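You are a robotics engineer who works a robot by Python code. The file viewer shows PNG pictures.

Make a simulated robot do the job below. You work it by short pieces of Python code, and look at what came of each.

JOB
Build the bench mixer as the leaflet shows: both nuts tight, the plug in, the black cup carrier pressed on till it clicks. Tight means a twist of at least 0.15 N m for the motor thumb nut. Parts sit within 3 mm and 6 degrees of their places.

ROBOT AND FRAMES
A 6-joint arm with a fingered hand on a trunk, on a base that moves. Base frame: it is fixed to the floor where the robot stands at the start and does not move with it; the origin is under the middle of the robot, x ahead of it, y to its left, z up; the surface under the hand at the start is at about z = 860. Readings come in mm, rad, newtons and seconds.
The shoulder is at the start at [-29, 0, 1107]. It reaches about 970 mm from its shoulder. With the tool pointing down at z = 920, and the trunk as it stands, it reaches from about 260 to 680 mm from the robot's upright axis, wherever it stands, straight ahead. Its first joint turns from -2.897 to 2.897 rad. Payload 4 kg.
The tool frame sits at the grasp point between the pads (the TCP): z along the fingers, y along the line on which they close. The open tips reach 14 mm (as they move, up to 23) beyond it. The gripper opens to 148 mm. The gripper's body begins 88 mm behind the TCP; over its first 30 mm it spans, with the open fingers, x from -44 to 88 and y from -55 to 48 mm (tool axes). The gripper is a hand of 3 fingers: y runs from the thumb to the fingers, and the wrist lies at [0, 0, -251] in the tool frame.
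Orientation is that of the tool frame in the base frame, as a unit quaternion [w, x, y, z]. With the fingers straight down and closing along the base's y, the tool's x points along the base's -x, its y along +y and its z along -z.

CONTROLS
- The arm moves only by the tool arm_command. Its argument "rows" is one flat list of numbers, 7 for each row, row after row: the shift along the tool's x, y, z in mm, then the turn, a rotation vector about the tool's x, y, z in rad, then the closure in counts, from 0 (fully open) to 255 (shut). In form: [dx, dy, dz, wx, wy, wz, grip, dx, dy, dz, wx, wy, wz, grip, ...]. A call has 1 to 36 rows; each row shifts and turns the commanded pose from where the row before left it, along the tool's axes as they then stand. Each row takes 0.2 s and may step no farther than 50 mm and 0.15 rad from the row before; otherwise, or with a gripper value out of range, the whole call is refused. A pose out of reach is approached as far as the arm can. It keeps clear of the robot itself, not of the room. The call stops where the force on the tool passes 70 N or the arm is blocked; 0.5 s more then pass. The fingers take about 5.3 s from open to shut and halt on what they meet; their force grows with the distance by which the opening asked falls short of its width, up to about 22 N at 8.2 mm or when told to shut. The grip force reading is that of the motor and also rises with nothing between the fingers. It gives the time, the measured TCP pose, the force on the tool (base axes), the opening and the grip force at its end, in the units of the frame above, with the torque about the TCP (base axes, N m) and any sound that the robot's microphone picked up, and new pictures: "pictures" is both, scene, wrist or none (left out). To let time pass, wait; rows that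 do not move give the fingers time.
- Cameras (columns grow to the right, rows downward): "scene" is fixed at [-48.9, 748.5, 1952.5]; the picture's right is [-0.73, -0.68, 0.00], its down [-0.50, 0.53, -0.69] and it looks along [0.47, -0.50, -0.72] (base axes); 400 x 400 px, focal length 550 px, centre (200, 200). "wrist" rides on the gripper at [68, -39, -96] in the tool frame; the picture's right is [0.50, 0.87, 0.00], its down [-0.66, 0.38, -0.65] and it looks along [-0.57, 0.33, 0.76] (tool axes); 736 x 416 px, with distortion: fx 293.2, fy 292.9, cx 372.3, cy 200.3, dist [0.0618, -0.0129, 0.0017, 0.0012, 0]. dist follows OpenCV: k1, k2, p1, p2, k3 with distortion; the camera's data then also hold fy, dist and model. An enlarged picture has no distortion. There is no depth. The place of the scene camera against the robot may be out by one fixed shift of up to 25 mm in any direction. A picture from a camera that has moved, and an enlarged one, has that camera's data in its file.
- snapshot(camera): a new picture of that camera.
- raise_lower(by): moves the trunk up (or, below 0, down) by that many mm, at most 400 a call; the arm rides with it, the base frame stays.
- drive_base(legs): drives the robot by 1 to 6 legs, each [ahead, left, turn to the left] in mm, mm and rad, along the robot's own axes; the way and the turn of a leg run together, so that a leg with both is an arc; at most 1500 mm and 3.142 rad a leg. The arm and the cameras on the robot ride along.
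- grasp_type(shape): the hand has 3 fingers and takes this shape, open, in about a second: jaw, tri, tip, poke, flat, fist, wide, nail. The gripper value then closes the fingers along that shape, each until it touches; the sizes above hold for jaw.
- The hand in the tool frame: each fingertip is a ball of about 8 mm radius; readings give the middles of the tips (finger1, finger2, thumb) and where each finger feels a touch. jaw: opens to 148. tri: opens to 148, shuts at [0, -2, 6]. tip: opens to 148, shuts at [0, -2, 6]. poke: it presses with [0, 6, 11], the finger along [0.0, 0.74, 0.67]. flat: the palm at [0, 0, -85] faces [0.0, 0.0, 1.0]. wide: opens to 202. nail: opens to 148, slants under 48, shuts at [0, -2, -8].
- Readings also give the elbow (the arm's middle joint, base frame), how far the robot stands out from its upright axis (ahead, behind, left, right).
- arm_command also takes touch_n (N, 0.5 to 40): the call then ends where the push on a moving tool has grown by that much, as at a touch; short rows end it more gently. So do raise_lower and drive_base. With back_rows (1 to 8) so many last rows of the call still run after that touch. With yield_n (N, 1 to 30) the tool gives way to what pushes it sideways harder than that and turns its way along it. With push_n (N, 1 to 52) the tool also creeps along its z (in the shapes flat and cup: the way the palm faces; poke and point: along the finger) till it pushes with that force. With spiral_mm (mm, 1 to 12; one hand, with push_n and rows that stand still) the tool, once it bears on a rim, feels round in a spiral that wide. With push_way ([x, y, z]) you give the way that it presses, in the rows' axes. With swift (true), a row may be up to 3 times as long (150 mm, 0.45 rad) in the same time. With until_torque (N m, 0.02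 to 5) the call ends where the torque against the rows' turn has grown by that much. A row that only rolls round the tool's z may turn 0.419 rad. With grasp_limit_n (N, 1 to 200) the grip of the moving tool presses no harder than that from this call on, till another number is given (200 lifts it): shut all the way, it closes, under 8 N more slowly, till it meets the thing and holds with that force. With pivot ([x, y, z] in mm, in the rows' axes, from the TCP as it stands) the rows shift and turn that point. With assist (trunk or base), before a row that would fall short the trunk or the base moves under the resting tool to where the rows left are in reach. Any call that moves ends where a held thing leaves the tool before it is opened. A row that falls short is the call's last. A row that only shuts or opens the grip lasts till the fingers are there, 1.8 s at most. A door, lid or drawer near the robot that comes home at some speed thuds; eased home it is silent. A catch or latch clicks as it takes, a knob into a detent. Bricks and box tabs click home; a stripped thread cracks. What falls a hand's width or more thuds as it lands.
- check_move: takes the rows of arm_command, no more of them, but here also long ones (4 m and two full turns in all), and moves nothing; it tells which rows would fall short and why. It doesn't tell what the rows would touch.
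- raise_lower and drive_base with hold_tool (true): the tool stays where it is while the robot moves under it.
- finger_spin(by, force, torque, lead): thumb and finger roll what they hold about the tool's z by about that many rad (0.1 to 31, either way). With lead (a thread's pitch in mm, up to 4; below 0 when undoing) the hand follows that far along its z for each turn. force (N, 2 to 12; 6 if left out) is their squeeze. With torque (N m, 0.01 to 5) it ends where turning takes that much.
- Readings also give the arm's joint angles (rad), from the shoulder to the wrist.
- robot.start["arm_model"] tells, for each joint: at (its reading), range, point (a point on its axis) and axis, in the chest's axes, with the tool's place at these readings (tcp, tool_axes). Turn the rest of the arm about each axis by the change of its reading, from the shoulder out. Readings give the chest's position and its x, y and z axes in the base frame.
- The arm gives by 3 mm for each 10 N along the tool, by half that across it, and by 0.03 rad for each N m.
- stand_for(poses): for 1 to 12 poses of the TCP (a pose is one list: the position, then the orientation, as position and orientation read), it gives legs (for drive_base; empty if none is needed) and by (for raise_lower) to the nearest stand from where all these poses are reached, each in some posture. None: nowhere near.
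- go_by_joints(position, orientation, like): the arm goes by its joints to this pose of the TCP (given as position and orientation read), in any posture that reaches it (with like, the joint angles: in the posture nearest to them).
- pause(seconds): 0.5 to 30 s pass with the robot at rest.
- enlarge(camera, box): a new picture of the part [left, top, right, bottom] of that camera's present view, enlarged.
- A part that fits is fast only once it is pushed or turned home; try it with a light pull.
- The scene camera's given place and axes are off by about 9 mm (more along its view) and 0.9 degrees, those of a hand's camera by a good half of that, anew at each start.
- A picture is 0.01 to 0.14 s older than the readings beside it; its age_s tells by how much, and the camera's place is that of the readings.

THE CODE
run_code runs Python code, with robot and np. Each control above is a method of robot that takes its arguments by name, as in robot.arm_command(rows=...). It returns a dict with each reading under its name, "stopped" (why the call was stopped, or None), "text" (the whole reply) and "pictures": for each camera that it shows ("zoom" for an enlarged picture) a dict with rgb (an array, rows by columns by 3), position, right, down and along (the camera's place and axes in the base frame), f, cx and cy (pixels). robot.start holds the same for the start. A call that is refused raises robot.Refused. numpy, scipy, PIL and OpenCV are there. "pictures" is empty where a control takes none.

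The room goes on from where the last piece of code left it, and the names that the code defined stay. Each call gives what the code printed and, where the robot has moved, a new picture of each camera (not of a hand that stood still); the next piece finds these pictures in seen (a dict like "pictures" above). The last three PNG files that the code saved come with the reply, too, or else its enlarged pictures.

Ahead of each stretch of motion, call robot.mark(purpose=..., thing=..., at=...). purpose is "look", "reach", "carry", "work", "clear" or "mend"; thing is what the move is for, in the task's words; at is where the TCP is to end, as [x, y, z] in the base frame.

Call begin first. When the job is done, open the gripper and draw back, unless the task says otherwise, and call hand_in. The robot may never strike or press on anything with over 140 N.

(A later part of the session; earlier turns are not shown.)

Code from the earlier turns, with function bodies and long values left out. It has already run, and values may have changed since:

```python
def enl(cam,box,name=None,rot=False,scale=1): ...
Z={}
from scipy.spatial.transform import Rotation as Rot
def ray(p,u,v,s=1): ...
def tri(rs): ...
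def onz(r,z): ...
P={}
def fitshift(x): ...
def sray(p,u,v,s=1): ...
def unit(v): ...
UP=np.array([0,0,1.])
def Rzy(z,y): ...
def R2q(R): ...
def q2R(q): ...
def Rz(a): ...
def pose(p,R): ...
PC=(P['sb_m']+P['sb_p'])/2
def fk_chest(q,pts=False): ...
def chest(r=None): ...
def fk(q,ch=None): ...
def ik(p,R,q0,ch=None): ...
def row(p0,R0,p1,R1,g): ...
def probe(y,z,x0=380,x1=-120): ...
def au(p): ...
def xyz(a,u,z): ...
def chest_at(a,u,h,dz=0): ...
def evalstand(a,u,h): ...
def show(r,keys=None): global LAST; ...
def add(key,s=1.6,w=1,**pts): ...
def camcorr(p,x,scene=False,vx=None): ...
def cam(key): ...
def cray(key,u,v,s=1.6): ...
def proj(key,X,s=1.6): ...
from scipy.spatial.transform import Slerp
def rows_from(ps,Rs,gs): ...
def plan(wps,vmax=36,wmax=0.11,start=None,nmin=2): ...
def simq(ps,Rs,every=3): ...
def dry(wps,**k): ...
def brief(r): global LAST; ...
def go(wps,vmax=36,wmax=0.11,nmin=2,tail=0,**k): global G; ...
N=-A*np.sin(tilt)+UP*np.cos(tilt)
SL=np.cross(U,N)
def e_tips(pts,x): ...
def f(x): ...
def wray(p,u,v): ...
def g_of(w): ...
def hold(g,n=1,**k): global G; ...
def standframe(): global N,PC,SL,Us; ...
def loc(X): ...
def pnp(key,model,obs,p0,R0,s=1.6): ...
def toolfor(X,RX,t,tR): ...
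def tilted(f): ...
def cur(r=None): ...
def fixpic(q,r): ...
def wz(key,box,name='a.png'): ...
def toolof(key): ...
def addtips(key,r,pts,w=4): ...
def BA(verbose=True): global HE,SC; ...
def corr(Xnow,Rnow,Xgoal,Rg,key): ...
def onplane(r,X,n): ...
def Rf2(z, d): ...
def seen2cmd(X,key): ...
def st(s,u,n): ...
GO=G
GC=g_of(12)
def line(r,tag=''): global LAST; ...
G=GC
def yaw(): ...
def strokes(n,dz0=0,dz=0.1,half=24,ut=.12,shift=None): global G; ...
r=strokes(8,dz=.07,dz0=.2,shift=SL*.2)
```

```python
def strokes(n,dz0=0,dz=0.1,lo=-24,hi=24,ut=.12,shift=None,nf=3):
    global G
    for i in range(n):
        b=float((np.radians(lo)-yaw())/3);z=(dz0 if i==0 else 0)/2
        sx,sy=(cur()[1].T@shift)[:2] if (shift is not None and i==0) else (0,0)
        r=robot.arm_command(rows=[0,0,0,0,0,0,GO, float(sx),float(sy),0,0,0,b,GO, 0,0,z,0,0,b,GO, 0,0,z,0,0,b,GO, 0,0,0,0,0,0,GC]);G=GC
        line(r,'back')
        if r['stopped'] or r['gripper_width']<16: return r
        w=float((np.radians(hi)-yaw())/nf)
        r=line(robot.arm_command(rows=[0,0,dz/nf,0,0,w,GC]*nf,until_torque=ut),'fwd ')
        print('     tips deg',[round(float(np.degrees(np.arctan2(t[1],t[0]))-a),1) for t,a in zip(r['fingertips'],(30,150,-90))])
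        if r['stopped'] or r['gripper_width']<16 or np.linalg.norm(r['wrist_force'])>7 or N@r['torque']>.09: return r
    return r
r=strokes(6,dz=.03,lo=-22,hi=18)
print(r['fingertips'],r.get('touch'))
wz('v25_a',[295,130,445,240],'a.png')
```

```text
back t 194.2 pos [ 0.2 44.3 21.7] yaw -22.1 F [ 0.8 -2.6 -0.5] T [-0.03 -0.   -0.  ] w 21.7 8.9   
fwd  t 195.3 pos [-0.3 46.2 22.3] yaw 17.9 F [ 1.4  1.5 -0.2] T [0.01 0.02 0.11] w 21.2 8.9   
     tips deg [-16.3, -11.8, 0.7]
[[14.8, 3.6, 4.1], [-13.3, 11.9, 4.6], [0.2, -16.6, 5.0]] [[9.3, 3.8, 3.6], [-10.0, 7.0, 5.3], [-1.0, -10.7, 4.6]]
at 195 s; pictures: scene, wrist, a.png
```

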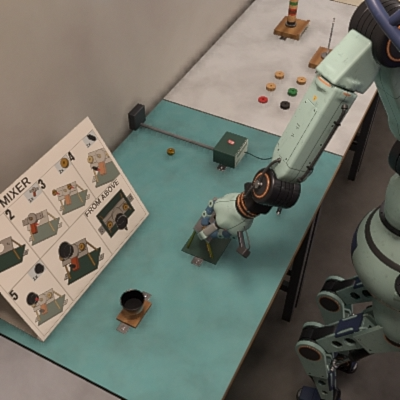

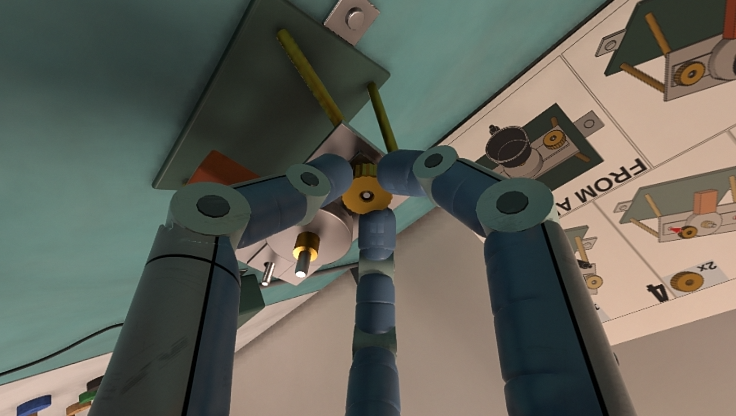

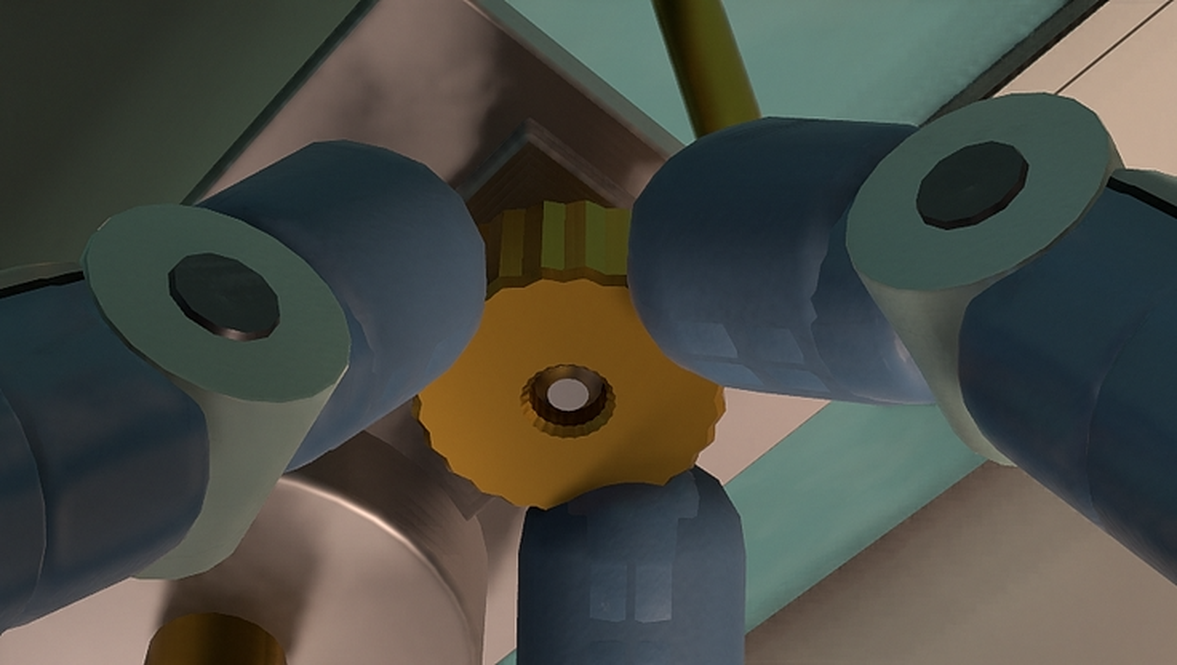

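```python
def tighten(dz,lo=-16,hi=16,ut=.22,n=12):
    global G
    b=float((np.radians(lo)-yaw())/2)
    r=line(robot.arm_command(rows=[0,0,0,0,0,0,GO, 0,0,0,0,0,b,GO, 0,0,dz,0,0,b,GO, 0,0,0,0,0,0,255, 0,0,0,0,0,0,255],grasp_limit_n=200),'regrip');G=255
    print(r['fingertips'],r.get('touch'))
    if r['stopped'] or r['gripper_width']<14: return r
    w=float((np.radians(hi)-yaw())/n)
    r=line(robot.arm_command(rows=[0,0,0,0,0,w,255]*n,until_torque=ut),'tight')
    print(r['fingertips'],r.get('touch'))
    return r
r=tighten(1.5)
wz('v26_a',[295,130,445,240],'a.png')
```

```text
regrip t 198.2 pos [-0.2 45.9 20.1] yaw -15.6 F [ 0.4  0.8 -0.6] T [-0.03 -0.01 -0.03] w 17.4 14.8   
[[12.2, 7.5, 4.9], [-14.7, 9.2, 5.6], [0.4, -17.1, 6.0]] [[8.4, 3.6, 4.9], [-11.8, 6.0, 5.7], [-0.8, -13.0, 5.0]]
tight t 201.7 pos [ 0.3 45.1 20. ] yaw 15.2 F [ 2.3 -1.8 -0.9] T [-0.04  0.02  0.18] w 17.5 21.5   
[[13.5, 5.2, 4.3], [-13.2, 9.0, 5.9], [0.4, -17.1, 6.0]] [[8.9, 3.3, 4.6], [-10.6, 5.7, 6.0], [-0.2, -12.4, 5.2]]
at 202 s; pictures: scene, wrist, a.png
```

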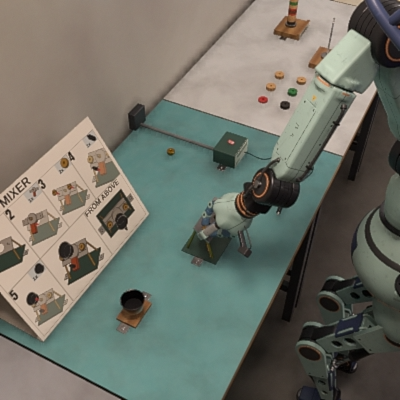

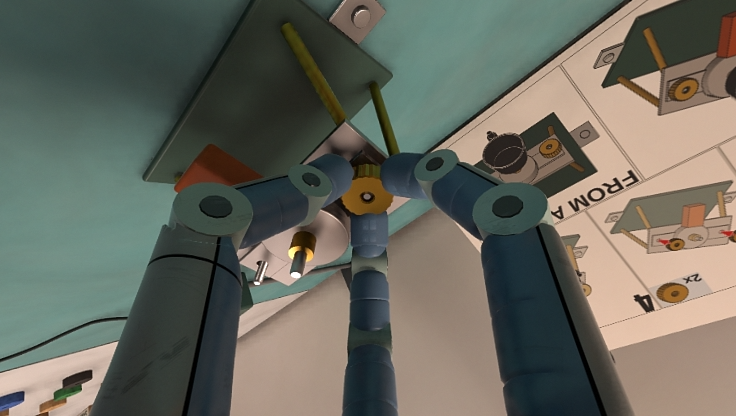

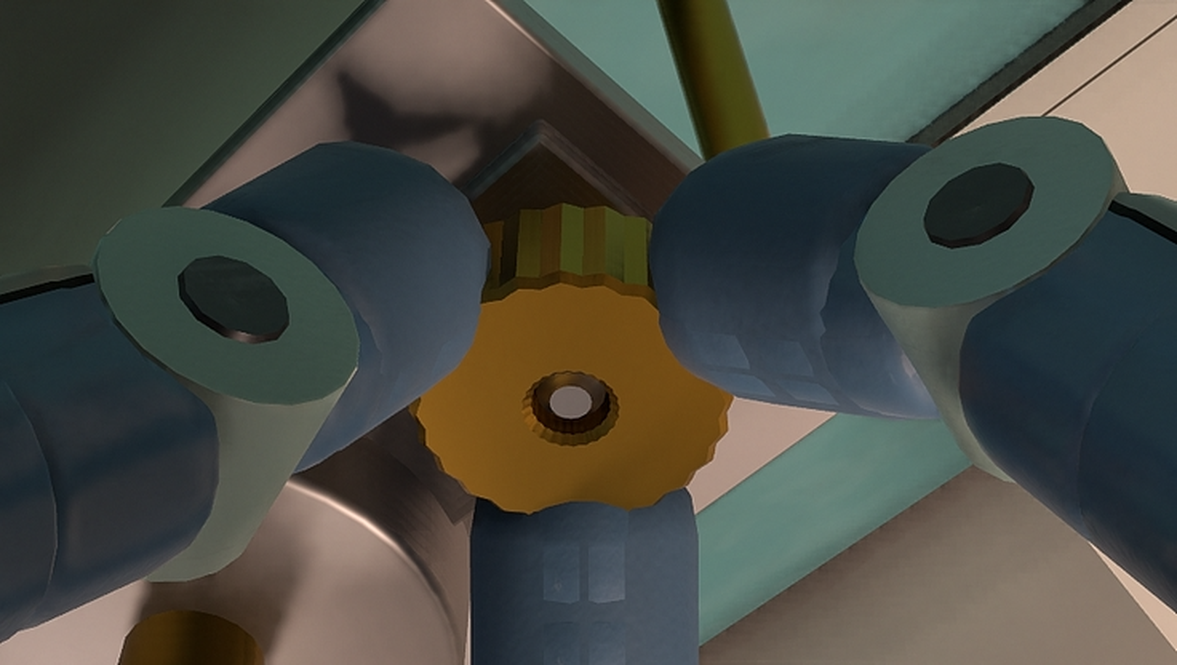

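```python
r=tighten(0,lo=-14,hi=16,ut=.21)
print([round(float(N@robot.arm_command(rows=[0,0,0,0,0,0,255])['torque']),3) for i in range(2)])
wz('v27_a',[295,130,445,240],'a.png')
```

```text
regrip t 204.6 pos [ 0.6 45.7 20.7] yaw -13.1 F [ 0.9 -0.3 -0.5] T [-0.01  0.03  0.02] w 19.4 15.3   
[[12.5, 7.0, 4.9], [-12.8, 7.4, 5.8], [-0.5, -18.0, 5.2]] [[8.1, 5.3, 4.5], [-9.3, 5.3, 7.0], [0.1, -12.9, 4.9]]
tight t 208.5 pos [ 0.8 46.7 20.5] yaw 14.9 F [ 3.1  2.7 -1.7] T [-0.01  0.01  0.24] w 18.9 21.9 stopped in row 12: the torque grew by the amount asked; the commanded pose is now the measured one  
[[11.7, 8.3, 4.4], [-11.8, 9.5, 5.9], [-0.5, -18.0, 5.2]] [[5.9, 6.1, 4.0], [-9.7, 5.5, 5.9], [-0.4, -11.9, 5.2]]
[0.256, 0.246]
at 209 s; pictures: scene, wrist, a.png
```

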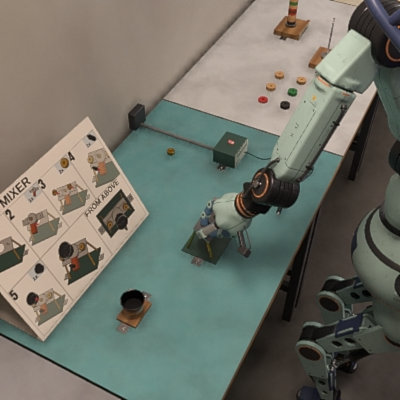

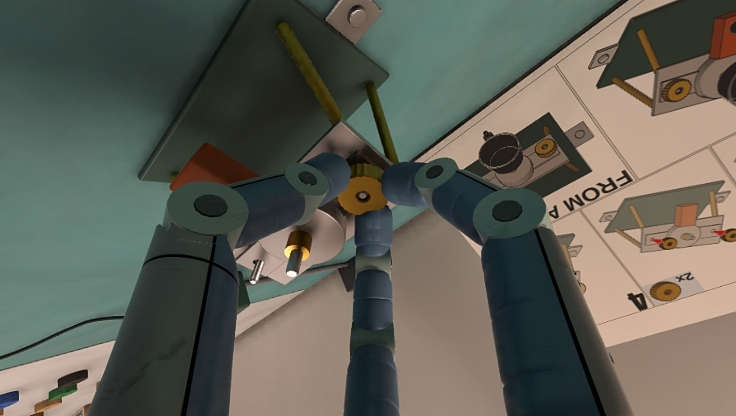

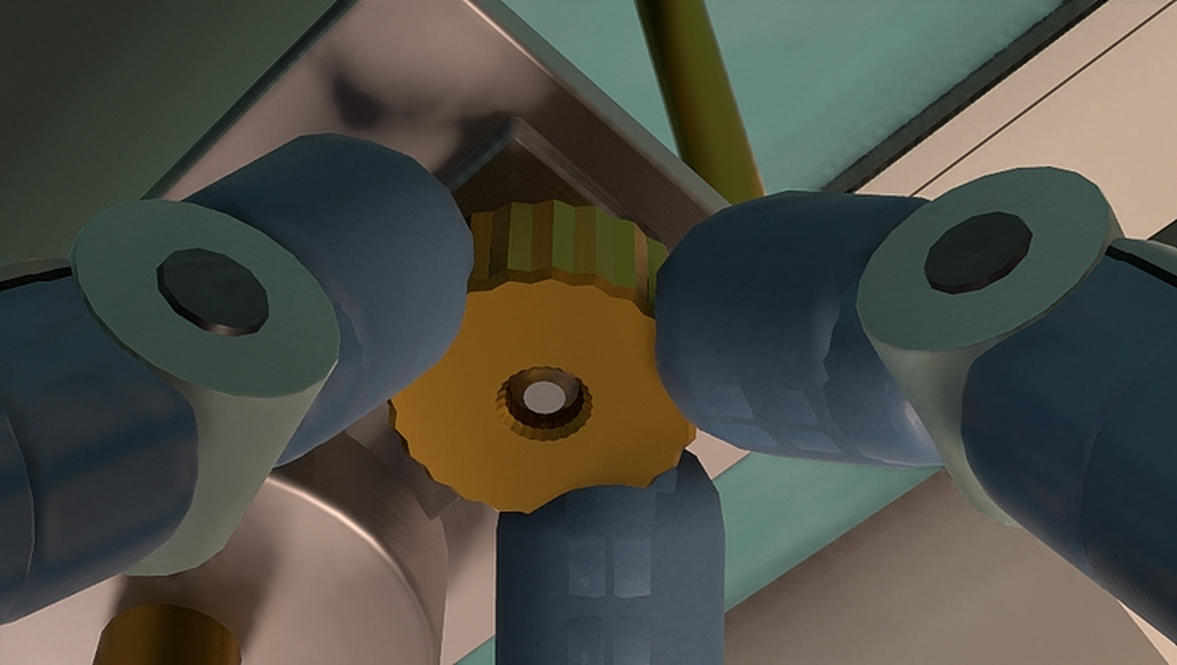

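```python
Rm1=Rf2(-N,Us)@Rz(60);Rn1=Rf2(-UP,Us)@Rz(60)
p,R=cur();n1=P['nut1']
robot.mark(purpose='clear',thing='thumb nut',at=[float(x) for x in p+N*35])
GO2=g_of(31)
r=robot.arm_command(rows=[0,0,0,0,0,0,GO2]);LAST=r;G=GO2
robot.mark(purpose='reach',thing='second thumb nut',at=[float(x) for x in n1+UP*3])
S=Slerp([0,1],Rot.from_matrix([R,Rn1]))
wps=[(p+N*30,R,G),(xyz(520,-60,1005),S(.3).as_matrix(),G),(xyz(715,-250,975),S(.9).as_matrix(),G),(n1+UP*32,Rn1,G)]
dry(wps,vmax=30)
r=go(wps,vmax=30,tail=1)
wz('v28_a',[245,60,505,260],'a.png')
Z['s_28']=enl('scene',[180,190,250,260],'c.png',False,2.5)
```

```text
19 rows; max 33.96658968821066 0.10853095087173692
0 [503.  -8. 951.] [-0.87  0.28  0.    2.26 -1.51  0.56  1.91] 0.0
3 [489. -15. 988.] [-0.86  0.15  0.    2.28 -1.28  0.52  1.56] 0.0
6 [ 522.  -63. 1005.] [-0.62  0.08  0.    2.22 -0.69  0.38  0.5 ] 0.0
9 [ 577. -123. 1001.] [-0.37  0.16  0.    2.05 -0.11  0.48 -0.51] 0.0
12 [ 650. -192.  992.] [-0.16  0.34  0.    1.74  0.06  0.72 -1.08] 0.0
15 [ 714. -249.  976.] [-0.06  0.57  0.    1.36  0.03  1.   -1.41] 0.0
18 [ 755. -282.  915.] [-0.02  0.8   0.    1.11  0.    1.08 -1.55] 0.0
19 [ 759. -286.  905.] [-0.02  0.83  0.    1.08 -0.    1.08 -1.57] 0.0
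every row is in reach
fingertips at the last pose, as now bent (base frame): [[781.0, -67.0, 896.0], [823.0, -56.0, 896.0], [811.0, -100.0, 895.0]]
time_s: 216.2
position: [803.5, -74.8, 904.1]
orientation: [-0.004, -0.129, 0.992, 0.005]
wrist_force: [-0.6, -0.6, -1.0]
torque: [0.0, 0.02, 0.05]
gripper_width: 35.2
grasp_force: 0.0
fingertips: [[20.9, 12.8, 5.5], [-21.7, 12.5, 5.9], [-0.1, -25.5, 5.7]]
joint angles: [-0.007, 0.813, 0.0, 1.117, 0.012, 1.068, -1.574]
joints allow a turn about the tool's z of: [4.538, -1.396]
stops so far: 1
au [ 753.18 -289.71  904.1 ]
at 216 s; pictures: scene, wrist, a.png, c.png
```

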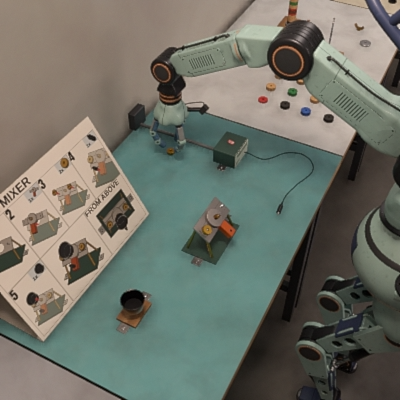

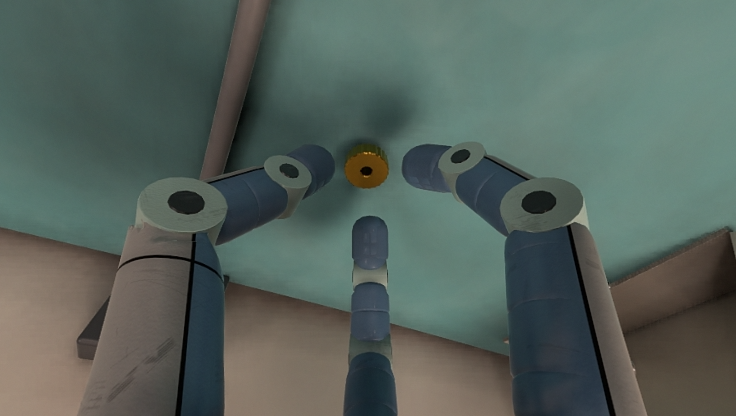

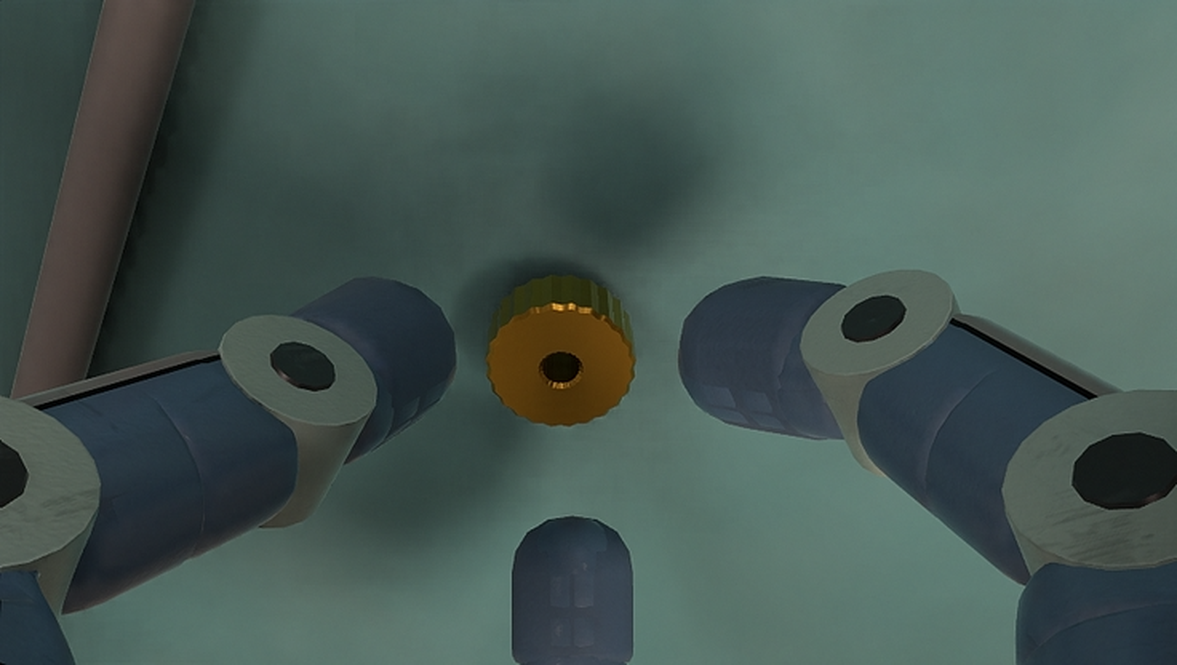

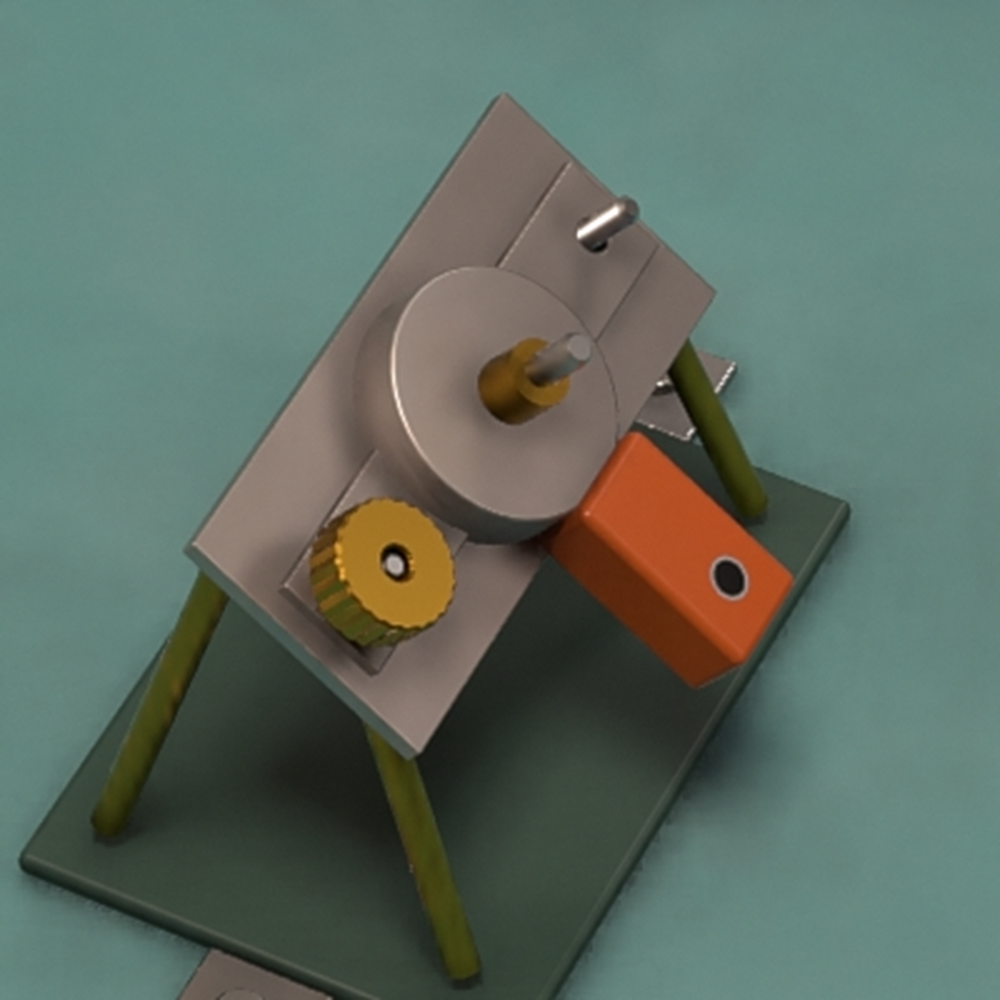

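```python
X=onz(cray('v28_a',561,370),P['nut1'][2]);print(X-P['nut1'])
assert np.linalg.norm(X-P['nut1'])<4
add('v28_a',nut1=(561,370));BA(['nut1']);standframe();B=np.array([SL,Us,N])
t=seen2cmd(P['nut1'],'v28_a')-Rn1@[-.5,-.5,0]
r=go([(t+UP*17,Rn1,G),(t+UP*1.5,Rn1,G)],vmax=4,touch_n=2.5)
r=hold(g_of(8),3,grasp_limit_n=8)
wz('v29_a',[295,130,445,240],'a.png')
```

```text
[ 0.4  -1.09  0.  ]
nut1 [808.26 -69.79 872.49] au [ 759.12 -286.18  872.49] sd [0.41 0.44 0.72]
cost 61.9 HE [ 0.59 -3.27 -0.17] [0.38 0.35 0.23] sd [0.24 0.33 0.53] [0.07 0.06 0.08]
{'v1': [-0.1, 0.05, 0.16, 0.02, 0.02, -0.03], 'v10': [-0.61, -0.19, -0.11, 0.01, 0.02, -0.01], 'v11': [0.18, 0.13, -0.25, -0.02, -0.02, 0.01], 'v12': [-0.32, 0.02, 0.2, 0.04, 0.03, -0.02], 'v13': [0.69, 0.08, 0.11, 0.0, -0.04, -0.02], 'v14': [0.5, 0.3, 0.09, 0.01, -0.02, -0.02], 'v16': [0.32, 0.01, -0.03, 0.0, -0.01, -0.01], 'v2': [-0.23, 0.12, -0.22, 0.03, -0.0, -0.02], 'v20': [-0.21, 0.3, -0.16, -0.02, 0.01, 0.05], 'v28': [-0.23, 0.31, 0.04, 0.01, 0.01, 0.01], 'v3': [0.21, 0.14, 0.02, 0.0, -0.01, 0.01], 'v6': [0.21, -0.38, -0.11, -0.09, 0.02, 0.02], 'v7': [0.1, -0.23, 0.05, 0.0, -0.01, -0.01], 'v8': [-0.21, -0.29, -0.11, 0.01, 0.0, 0.0], 'v9': [-0.22, -0.4, 0.38, 0.02, 0.0, 0.04], 'w': [-0.4, 0.27, -0.13, -0.02, -0.0, 0.01]}
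big ('pl_hi_m', 'v20_a', 158.125, 391.25, 1) [2.01 0.28]
PC [509.47  86.07 933.7 ] head 15.396877601902526 tilt 35.54137864311355 [array([ -0.36, -44.66,  15.76]), array([-0.29, 45.03, 15.78])]
time_s: 218.7
position: [809.1, -70.4, 875.0]
orientation: [0.001, -0.132, 0.991, -0.002]
wrist_force: [0.2, -0.1, 0.6]
torque: [0.01, 0.04, -0.01]
gripper_width: 35.3
grasp_force: 0.1
fingertips: [[20.9, 12.5, 6.9], [-21.7, 12.5, 5.9], [-0.1, -25.5, 5.7]]
touch: [[19.4, 12.5, 14.8], -, -]
joint angles: [-0.017, 0.869, 0.0, 1.091, -0.007, 1.03, -1.56]
joints allow a turn about the tool's z of: [4.538, -1.396]
stops so far: 1
stopped in row 10: the force on the tool changed by as much as was asked; the commanded pose now lies on the row's line, as far along as the tool got
au [ 759.76 -286.99  875.  ]
time_s: 221.2
position: [809.1, -70.4, 874.9]
orientation: [0.001, -0.132, 0.991, -0.002]
wrist_force: [0.5, 0.3, -1.0]
mean force: [0.06, 0.1, 0.27]
torque: [0.01, 0.02, 0.0]
gripper_width: 25.1
grasp_force: 8.1
fingertips: [[13.8, 7.8, 3.7], [-15.0, 8.4, 4.3], [-0.6, -18.0, 4.5]]
touch: [[9.0, 5.4, 3.9], [-10.3, 5.3, 4.1], [-0.1, -11.7, 4.5]]
joint angles: [-0.017, 0.869, 0.0, 1.093, -0.007, 1.028, -1.56]
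joints allow a turn about the tool's z of: [4.538, -1.396]
stops so far: 1
au [ 759.76 -286.99  874.9 ]
at 221 s; pictures: scene, wrist, a.png
```

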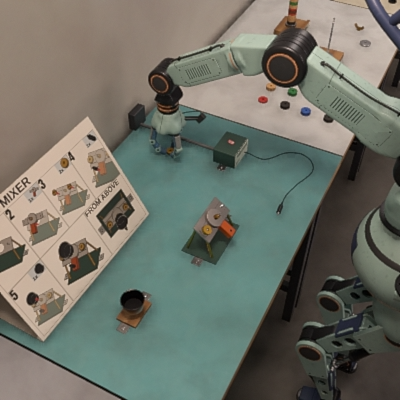

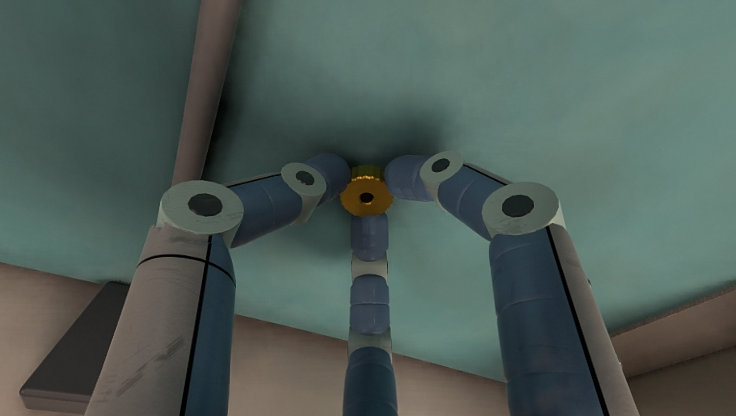

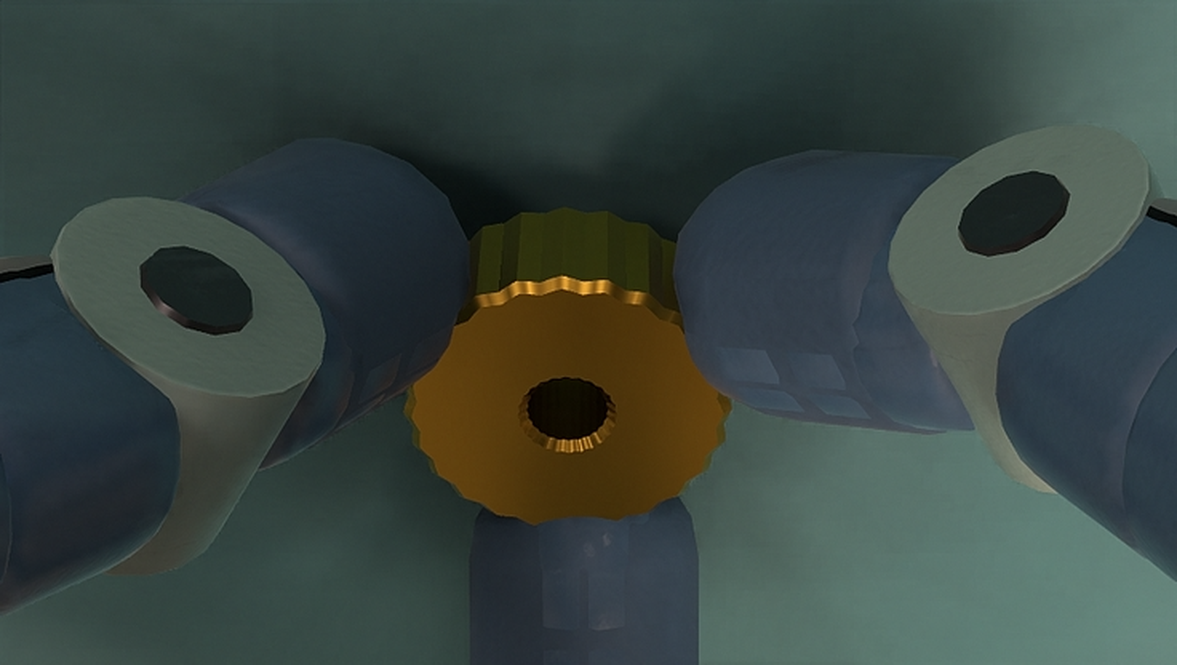

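```python
Rm1=Rf2(-N,Us)@Rz(60);p,R=cur();sm=P['tip_m']
robot.mark(purpose='carry',thing='second thumb nut',at=[float(x) for x in sm+N*7])
Rend=Rm1@Rz(-24)
S=Slerp([0,1],Rot.from_matrix([R,Rend]))
wps=[(p+UP*20,R,G),(xyz(690,-235,965),S(.2).as_matrix(),G),(xyz(545,-125,1000),S(.7).as_matrix(),G),(sm+N*45+SL*6,S(.97).as_matrix(),G),(sm+N*28,Rend,G)]
dry(wps,vmax=26)
r=go(wps,vmax=26)
wz('v30_a',[245,20,545,280],'a.png')
Z['s_30']=enl('scene',[195,180,255,240],'c.png',False,2.5)
```

```text
18 rows; max 31.69817076940338 0.07274946359688016
0 [ 760. -286.  875.] [-0.02  0.87  0.    1.09 -0.01  1.03 -1.56] 0.0
3 [ 750. -279.  921.] [-0.03  0.75  0.    1.19 -0.02  1.02 -1.56] 0.0
6 [ 693. -237.  964.] [-0.12  0.5   0.    1.54 -0.07  0.84 -1.5 ] 0.0
9 [ 639. -193.  985.] [-0.24  0.31  0.    1.83 -0.2   0.63 -1.36] 0.0
12 [ 579. -146.  998.] [-0.4   0.15  0.    2.08 -0.49  0.48 -1.03] 0.0
15 [ 507. -109.  997.] [-0.63  0.03  0.    2.35 -1.12  0.43 -0.33] 0.0
18 [ 488. -100.  969.] [-0.71  0.09  0.    2.48 -1.69  0.46  0.25] 0.0
every row is in reach
fingertips at the last pose, as now bent (base frame): [[487.0, 33.0, 956.0], [504.0, 50.0, 972.0], [510.0, 21.0, 969.0]]
time_s: 225.3
position: [496.9, 36.0, 969.9]
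orientation: [0.304, -0.323, 0.896, -0.02]
wrist_force: [-0.6, 0.2, 0.2]
torque: [-0.01, -0.01, -0.02]
gripper_width: 24.6
grasp_force: 8.0
fingertips: [[13.4, 8.9, 3.9], [-13.3, 9.1, 3.8], [-0.6, -18.0, 4.5]]
touch: [[8.8, 6.1, 3.6], [-9.0, 5.6, 3.8], [0.5, -11.9, 5.0]]
joint angles: [-0.703, 0.084, 0.0, 2.482, -1.709, 0.459, 0.265]
joints allow a turn about the tool's z of: [2.618, -3.316]
stops so far: 1
au [488.07 -99.98 969.9 ]
at 225 s; pictures: scene, wrist, a.png, c.png
```

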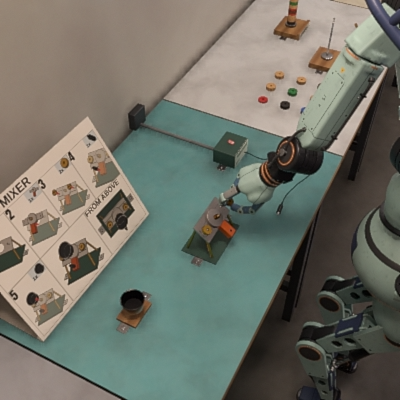

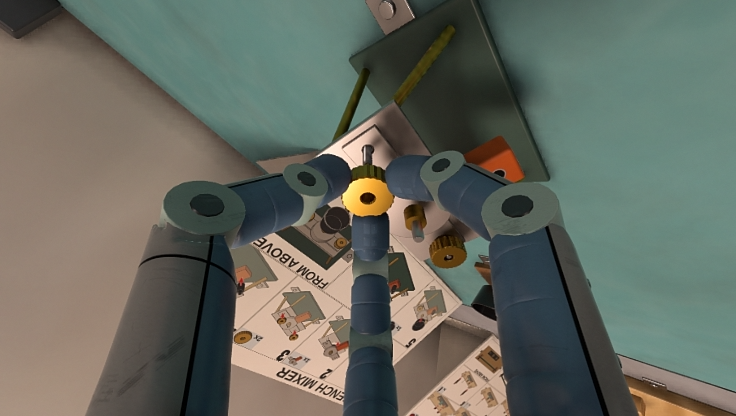

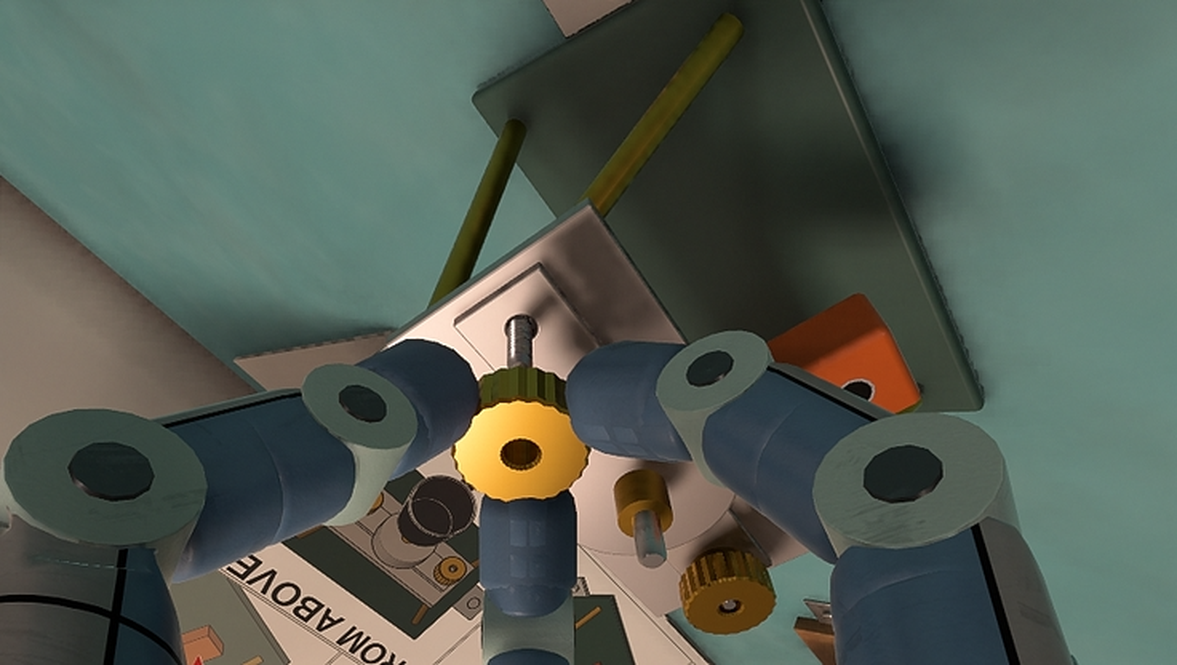

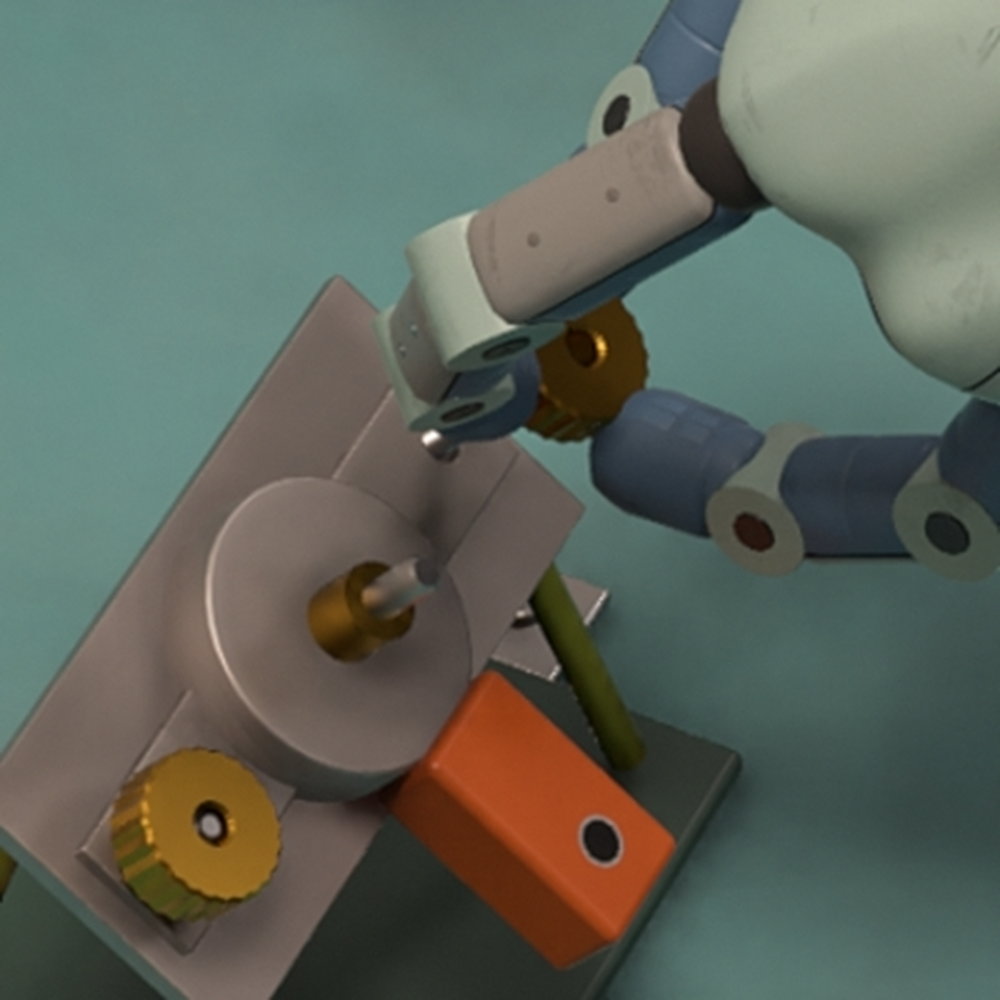

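```python
add('v30_a',n30=(521,454),pl_lo_m=(590,204),tip_p=(730,605.5),gsh=(653,561))
add('s_30',s=2.5,n30=(585,346),gsh=(428,573),tip_p=(211,826),pl_lo_m=(586,509),pl_hi_m=(337,274))
BA(['n30']);standframe();B=np.array([SL,Us,N])
e=loc(P['tip_m'])-loc(P['n30']);print(e,loc(P['gsh']),loc(P['fsh']),loc(P['n30']))
assert np.hypot(*e[:2])<3
p30,R=cur();d=SL*e[0]+Us*e[1]
r=go([(p30+d-N*6,R,G),(p30+d-N*25,R,G)],vmax=2.2,touch_n=2.5)
print('moved',loc(cur()[0])-loc(p30),loc(cur()[0]))
wz('v31_a',[295,130,445,240],'a.png')
Z['s_31']=enl('scene',[195,180,255,240],'c.png',False,2.5)
```

```text
n30 [497.72  36.29 967.6 ] au [488.93 -99.92 967.6 ] sd [0.41 0.43 0.57]
cost 63.8 HE [ 0.6  -3.24 -0.28] [0.38 0.35 0.22] sd [0.23 0.33 0.5 ] [0.07 0.06 0.08]
{'v1': [-0.05, 0.04, 0.15, 0.02, 0.02, -0.03], 'v10': [-0.6, -0.19, -0.08, 0.01, 0.02, -0.01], 'v11': [0.19, 0.12, -0.21, -0.02, -0.02, 0.01], 'v12': [-0.31, 0.02, 0.22, 0.04, 0.03, -0.02], 'v13': [0.7, 0.07, 0.11, 0.0, -0.04, -0.02], 'v14': [0.49, 0.28, 0.08, 0.01, -0.02, -0.01], 'v16': [0.35, 0.0, -0.01, 0.0, -0.01, -0.01], 'v2': [-0.22, 0.1, -0.22, 0.03, -0.0, -0.02], 'v20': [-0.16, 0.23, -0.14, -0.02, 0.01, 0.05], 'v28': [-0.19, 0.29, 0.05, 0.01, 0.01, 0.01], 'v3': [0.19, 0.13, 0.02, 0.0, -0.01, 0.01], 'v30': [-0.25, 0.19, -0.23, -0.01, 0.01, 0.02], 'v6': [0.22, -0.39, -0.09, -0.09, 0.02, 0.02], 'v7': [0.12, -0.23, 0.06, 0.0, -0.01, -0.01], 'v8': [-0.2, -0.29, -0.07, 0.01, 0.0, 0.0], 'v9': [-0.21, -0.41, 0.41, 0.02, 0.0, 0.04], 'w': [-0.33, 0.2, -0.16, -0.01, -0.0, 0.01]}
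big ('pl_hi_m', 'v20_a', 158.125, 391.25, 1) [2.07 0.13]
PC [509.47  86.01 933.74] head 15.422379279930642 tilt 35.570130766941084 [array([ -0.35, -44.66,  15.81]), array([-0.24, 44.94, 15.94])]
[ -0.08   0.15 -26.01] [-1.3  -0.6  34.24] [-1.19  0.87 34.24] [ -0.27 -44.8   41.82]
time_s: 227.6
position: [504.8, 35.9, 957.7]
orientation: [0.304, -0.323, 0.896, -0.02]
wrist_force: [1.3, 0.4, -0.7]
torque: [0.02, 0.0, 0.0]
gripper_width: 24.9
grasp_force: 7.7
fingertips: [[13.4, 8.9, 3.9], [-13.3, 9.1, 3.8], [-0.1, -16.7, 4.4]]
touch: [[8.4, 6.7, 4.2], [-8.7, 5.8, 5.1], [-0.8, -11.6, 3.6]]
joint angles: [-0.679, 0.127, 0.0, 2.471, -1.799, 0.452, 0.344]
joints allow a turn about the tool's z of: [2.618, -3.316]
stops so far: 1
stopped in row 9: the force on the tool changed by as much as was asked; the commanded pose now lies on the row's line, as far along as the tool got
au [ 495.64 -102.22  957.7 ]
moved [ -0.31  -1.28 -14.4 ] [ -0.99 -46.29  29.71]
at 228 s; pictures: scene, wrist, a.png, c.png
```

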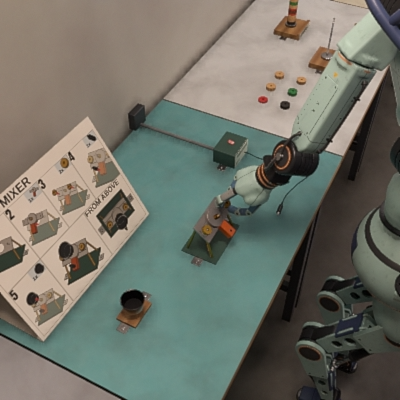

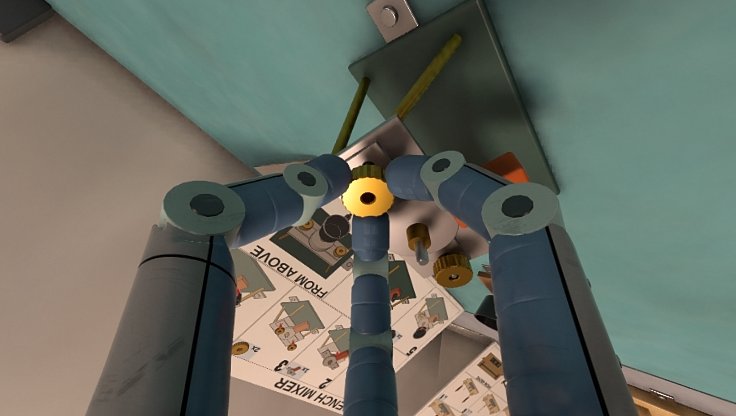

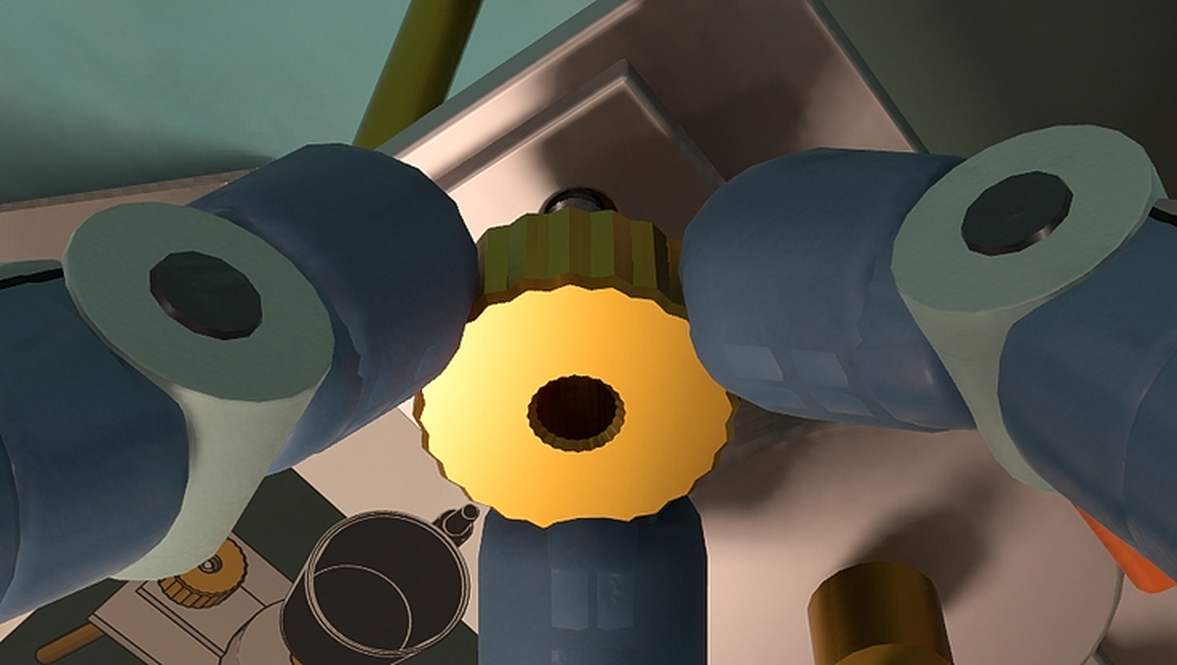

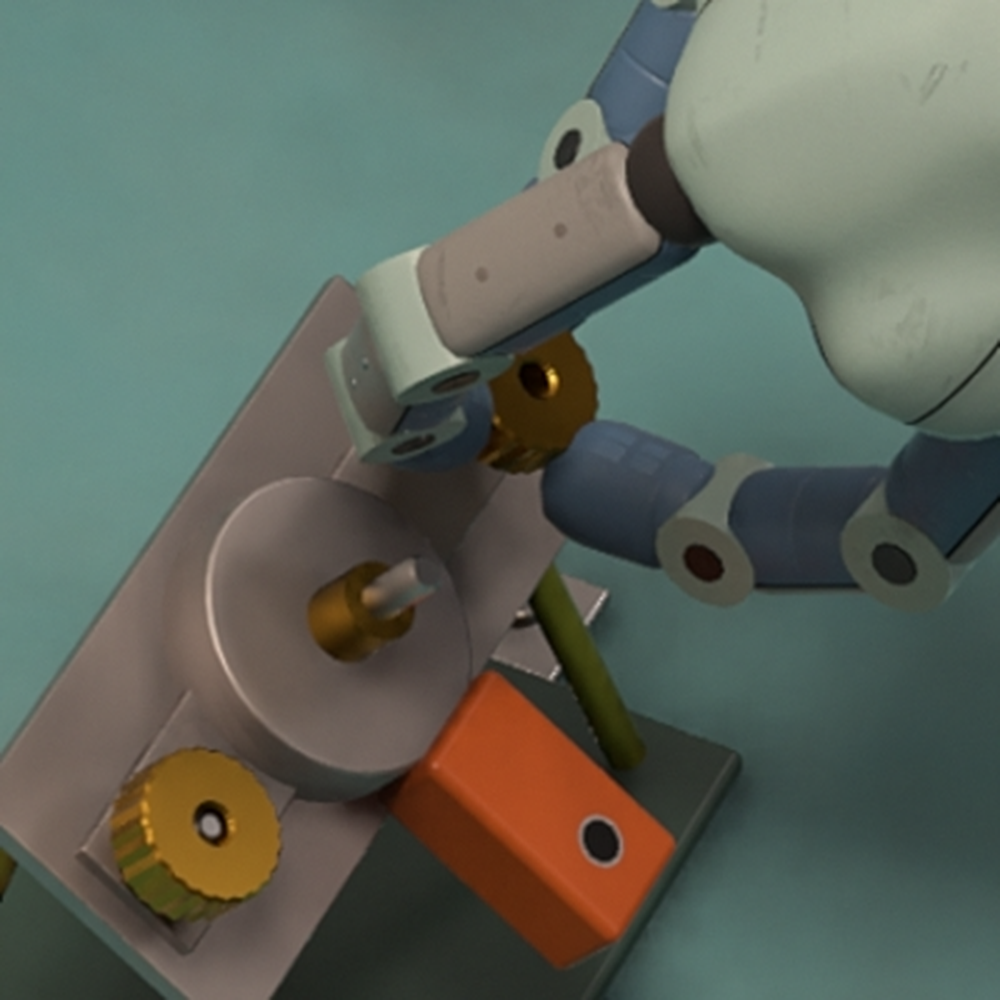

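```python
X=onplane(cray('s_31',539,378,2.5),PC+N*28,N);print(loc(X),loc(tri([cray('s_31',539,378,2.5),cray('v31_a',576,413)])[0]))
p31,R=cur();d=Us*.5
r=go([(p31+d-N*1,R,G),(p31+d-N*11,R,G)],vmax=1.5,touch_n=3)
print('moved',loc(cur()[0])-loc(p31),loc(cur()[0]))
wz('v32_a',[295,130,445,240],'a.png')
Z['s_32']=enl('scene',[195,180,255,240],'c.png',False,2.5)
```

```text
[ -0.93 -46.15  28.  ] [ -0.71 -46.54  27.77]
time_s: 230.1
position: [508.9, 38.1, 951.8]
orientation: [0.304, -0.323, 0.896, -0.02]
wrist_force: [-1.0, -0.3, 0.8]
torque: [0.01, -0.03, -0.01]
gripper_width: 24.3
grasp_force: 8.0
fingertips: [[14.7, 9.4, 5.2], [-13.3, 9.1, 3.8], [0.1, -17.6, 5.1]]
touch: [[8.6, 5.7, 4.1], [-9.4, 5.9, 4.6], [0.3, -12.0, 5.3]]
joint angles: [-0.668, 0.155, 0.0, 2.461, -1.843, 0.452, 0.382]
joints allow a turn about the tool's z of: [2.618, -3.316]
stops so far: 1
stopped in row 10: the force on the tool changed by as much as was asked; the commanded pose now lies on the row's line, as far along as the tool got
au [ 500.19 -101.21  951.8 ]
moved [-0.04  0.4  -8.12] [ -1.03 -45.89  21.59]
at 230 s; pictures: scene, wrist, a.png, c.png
```

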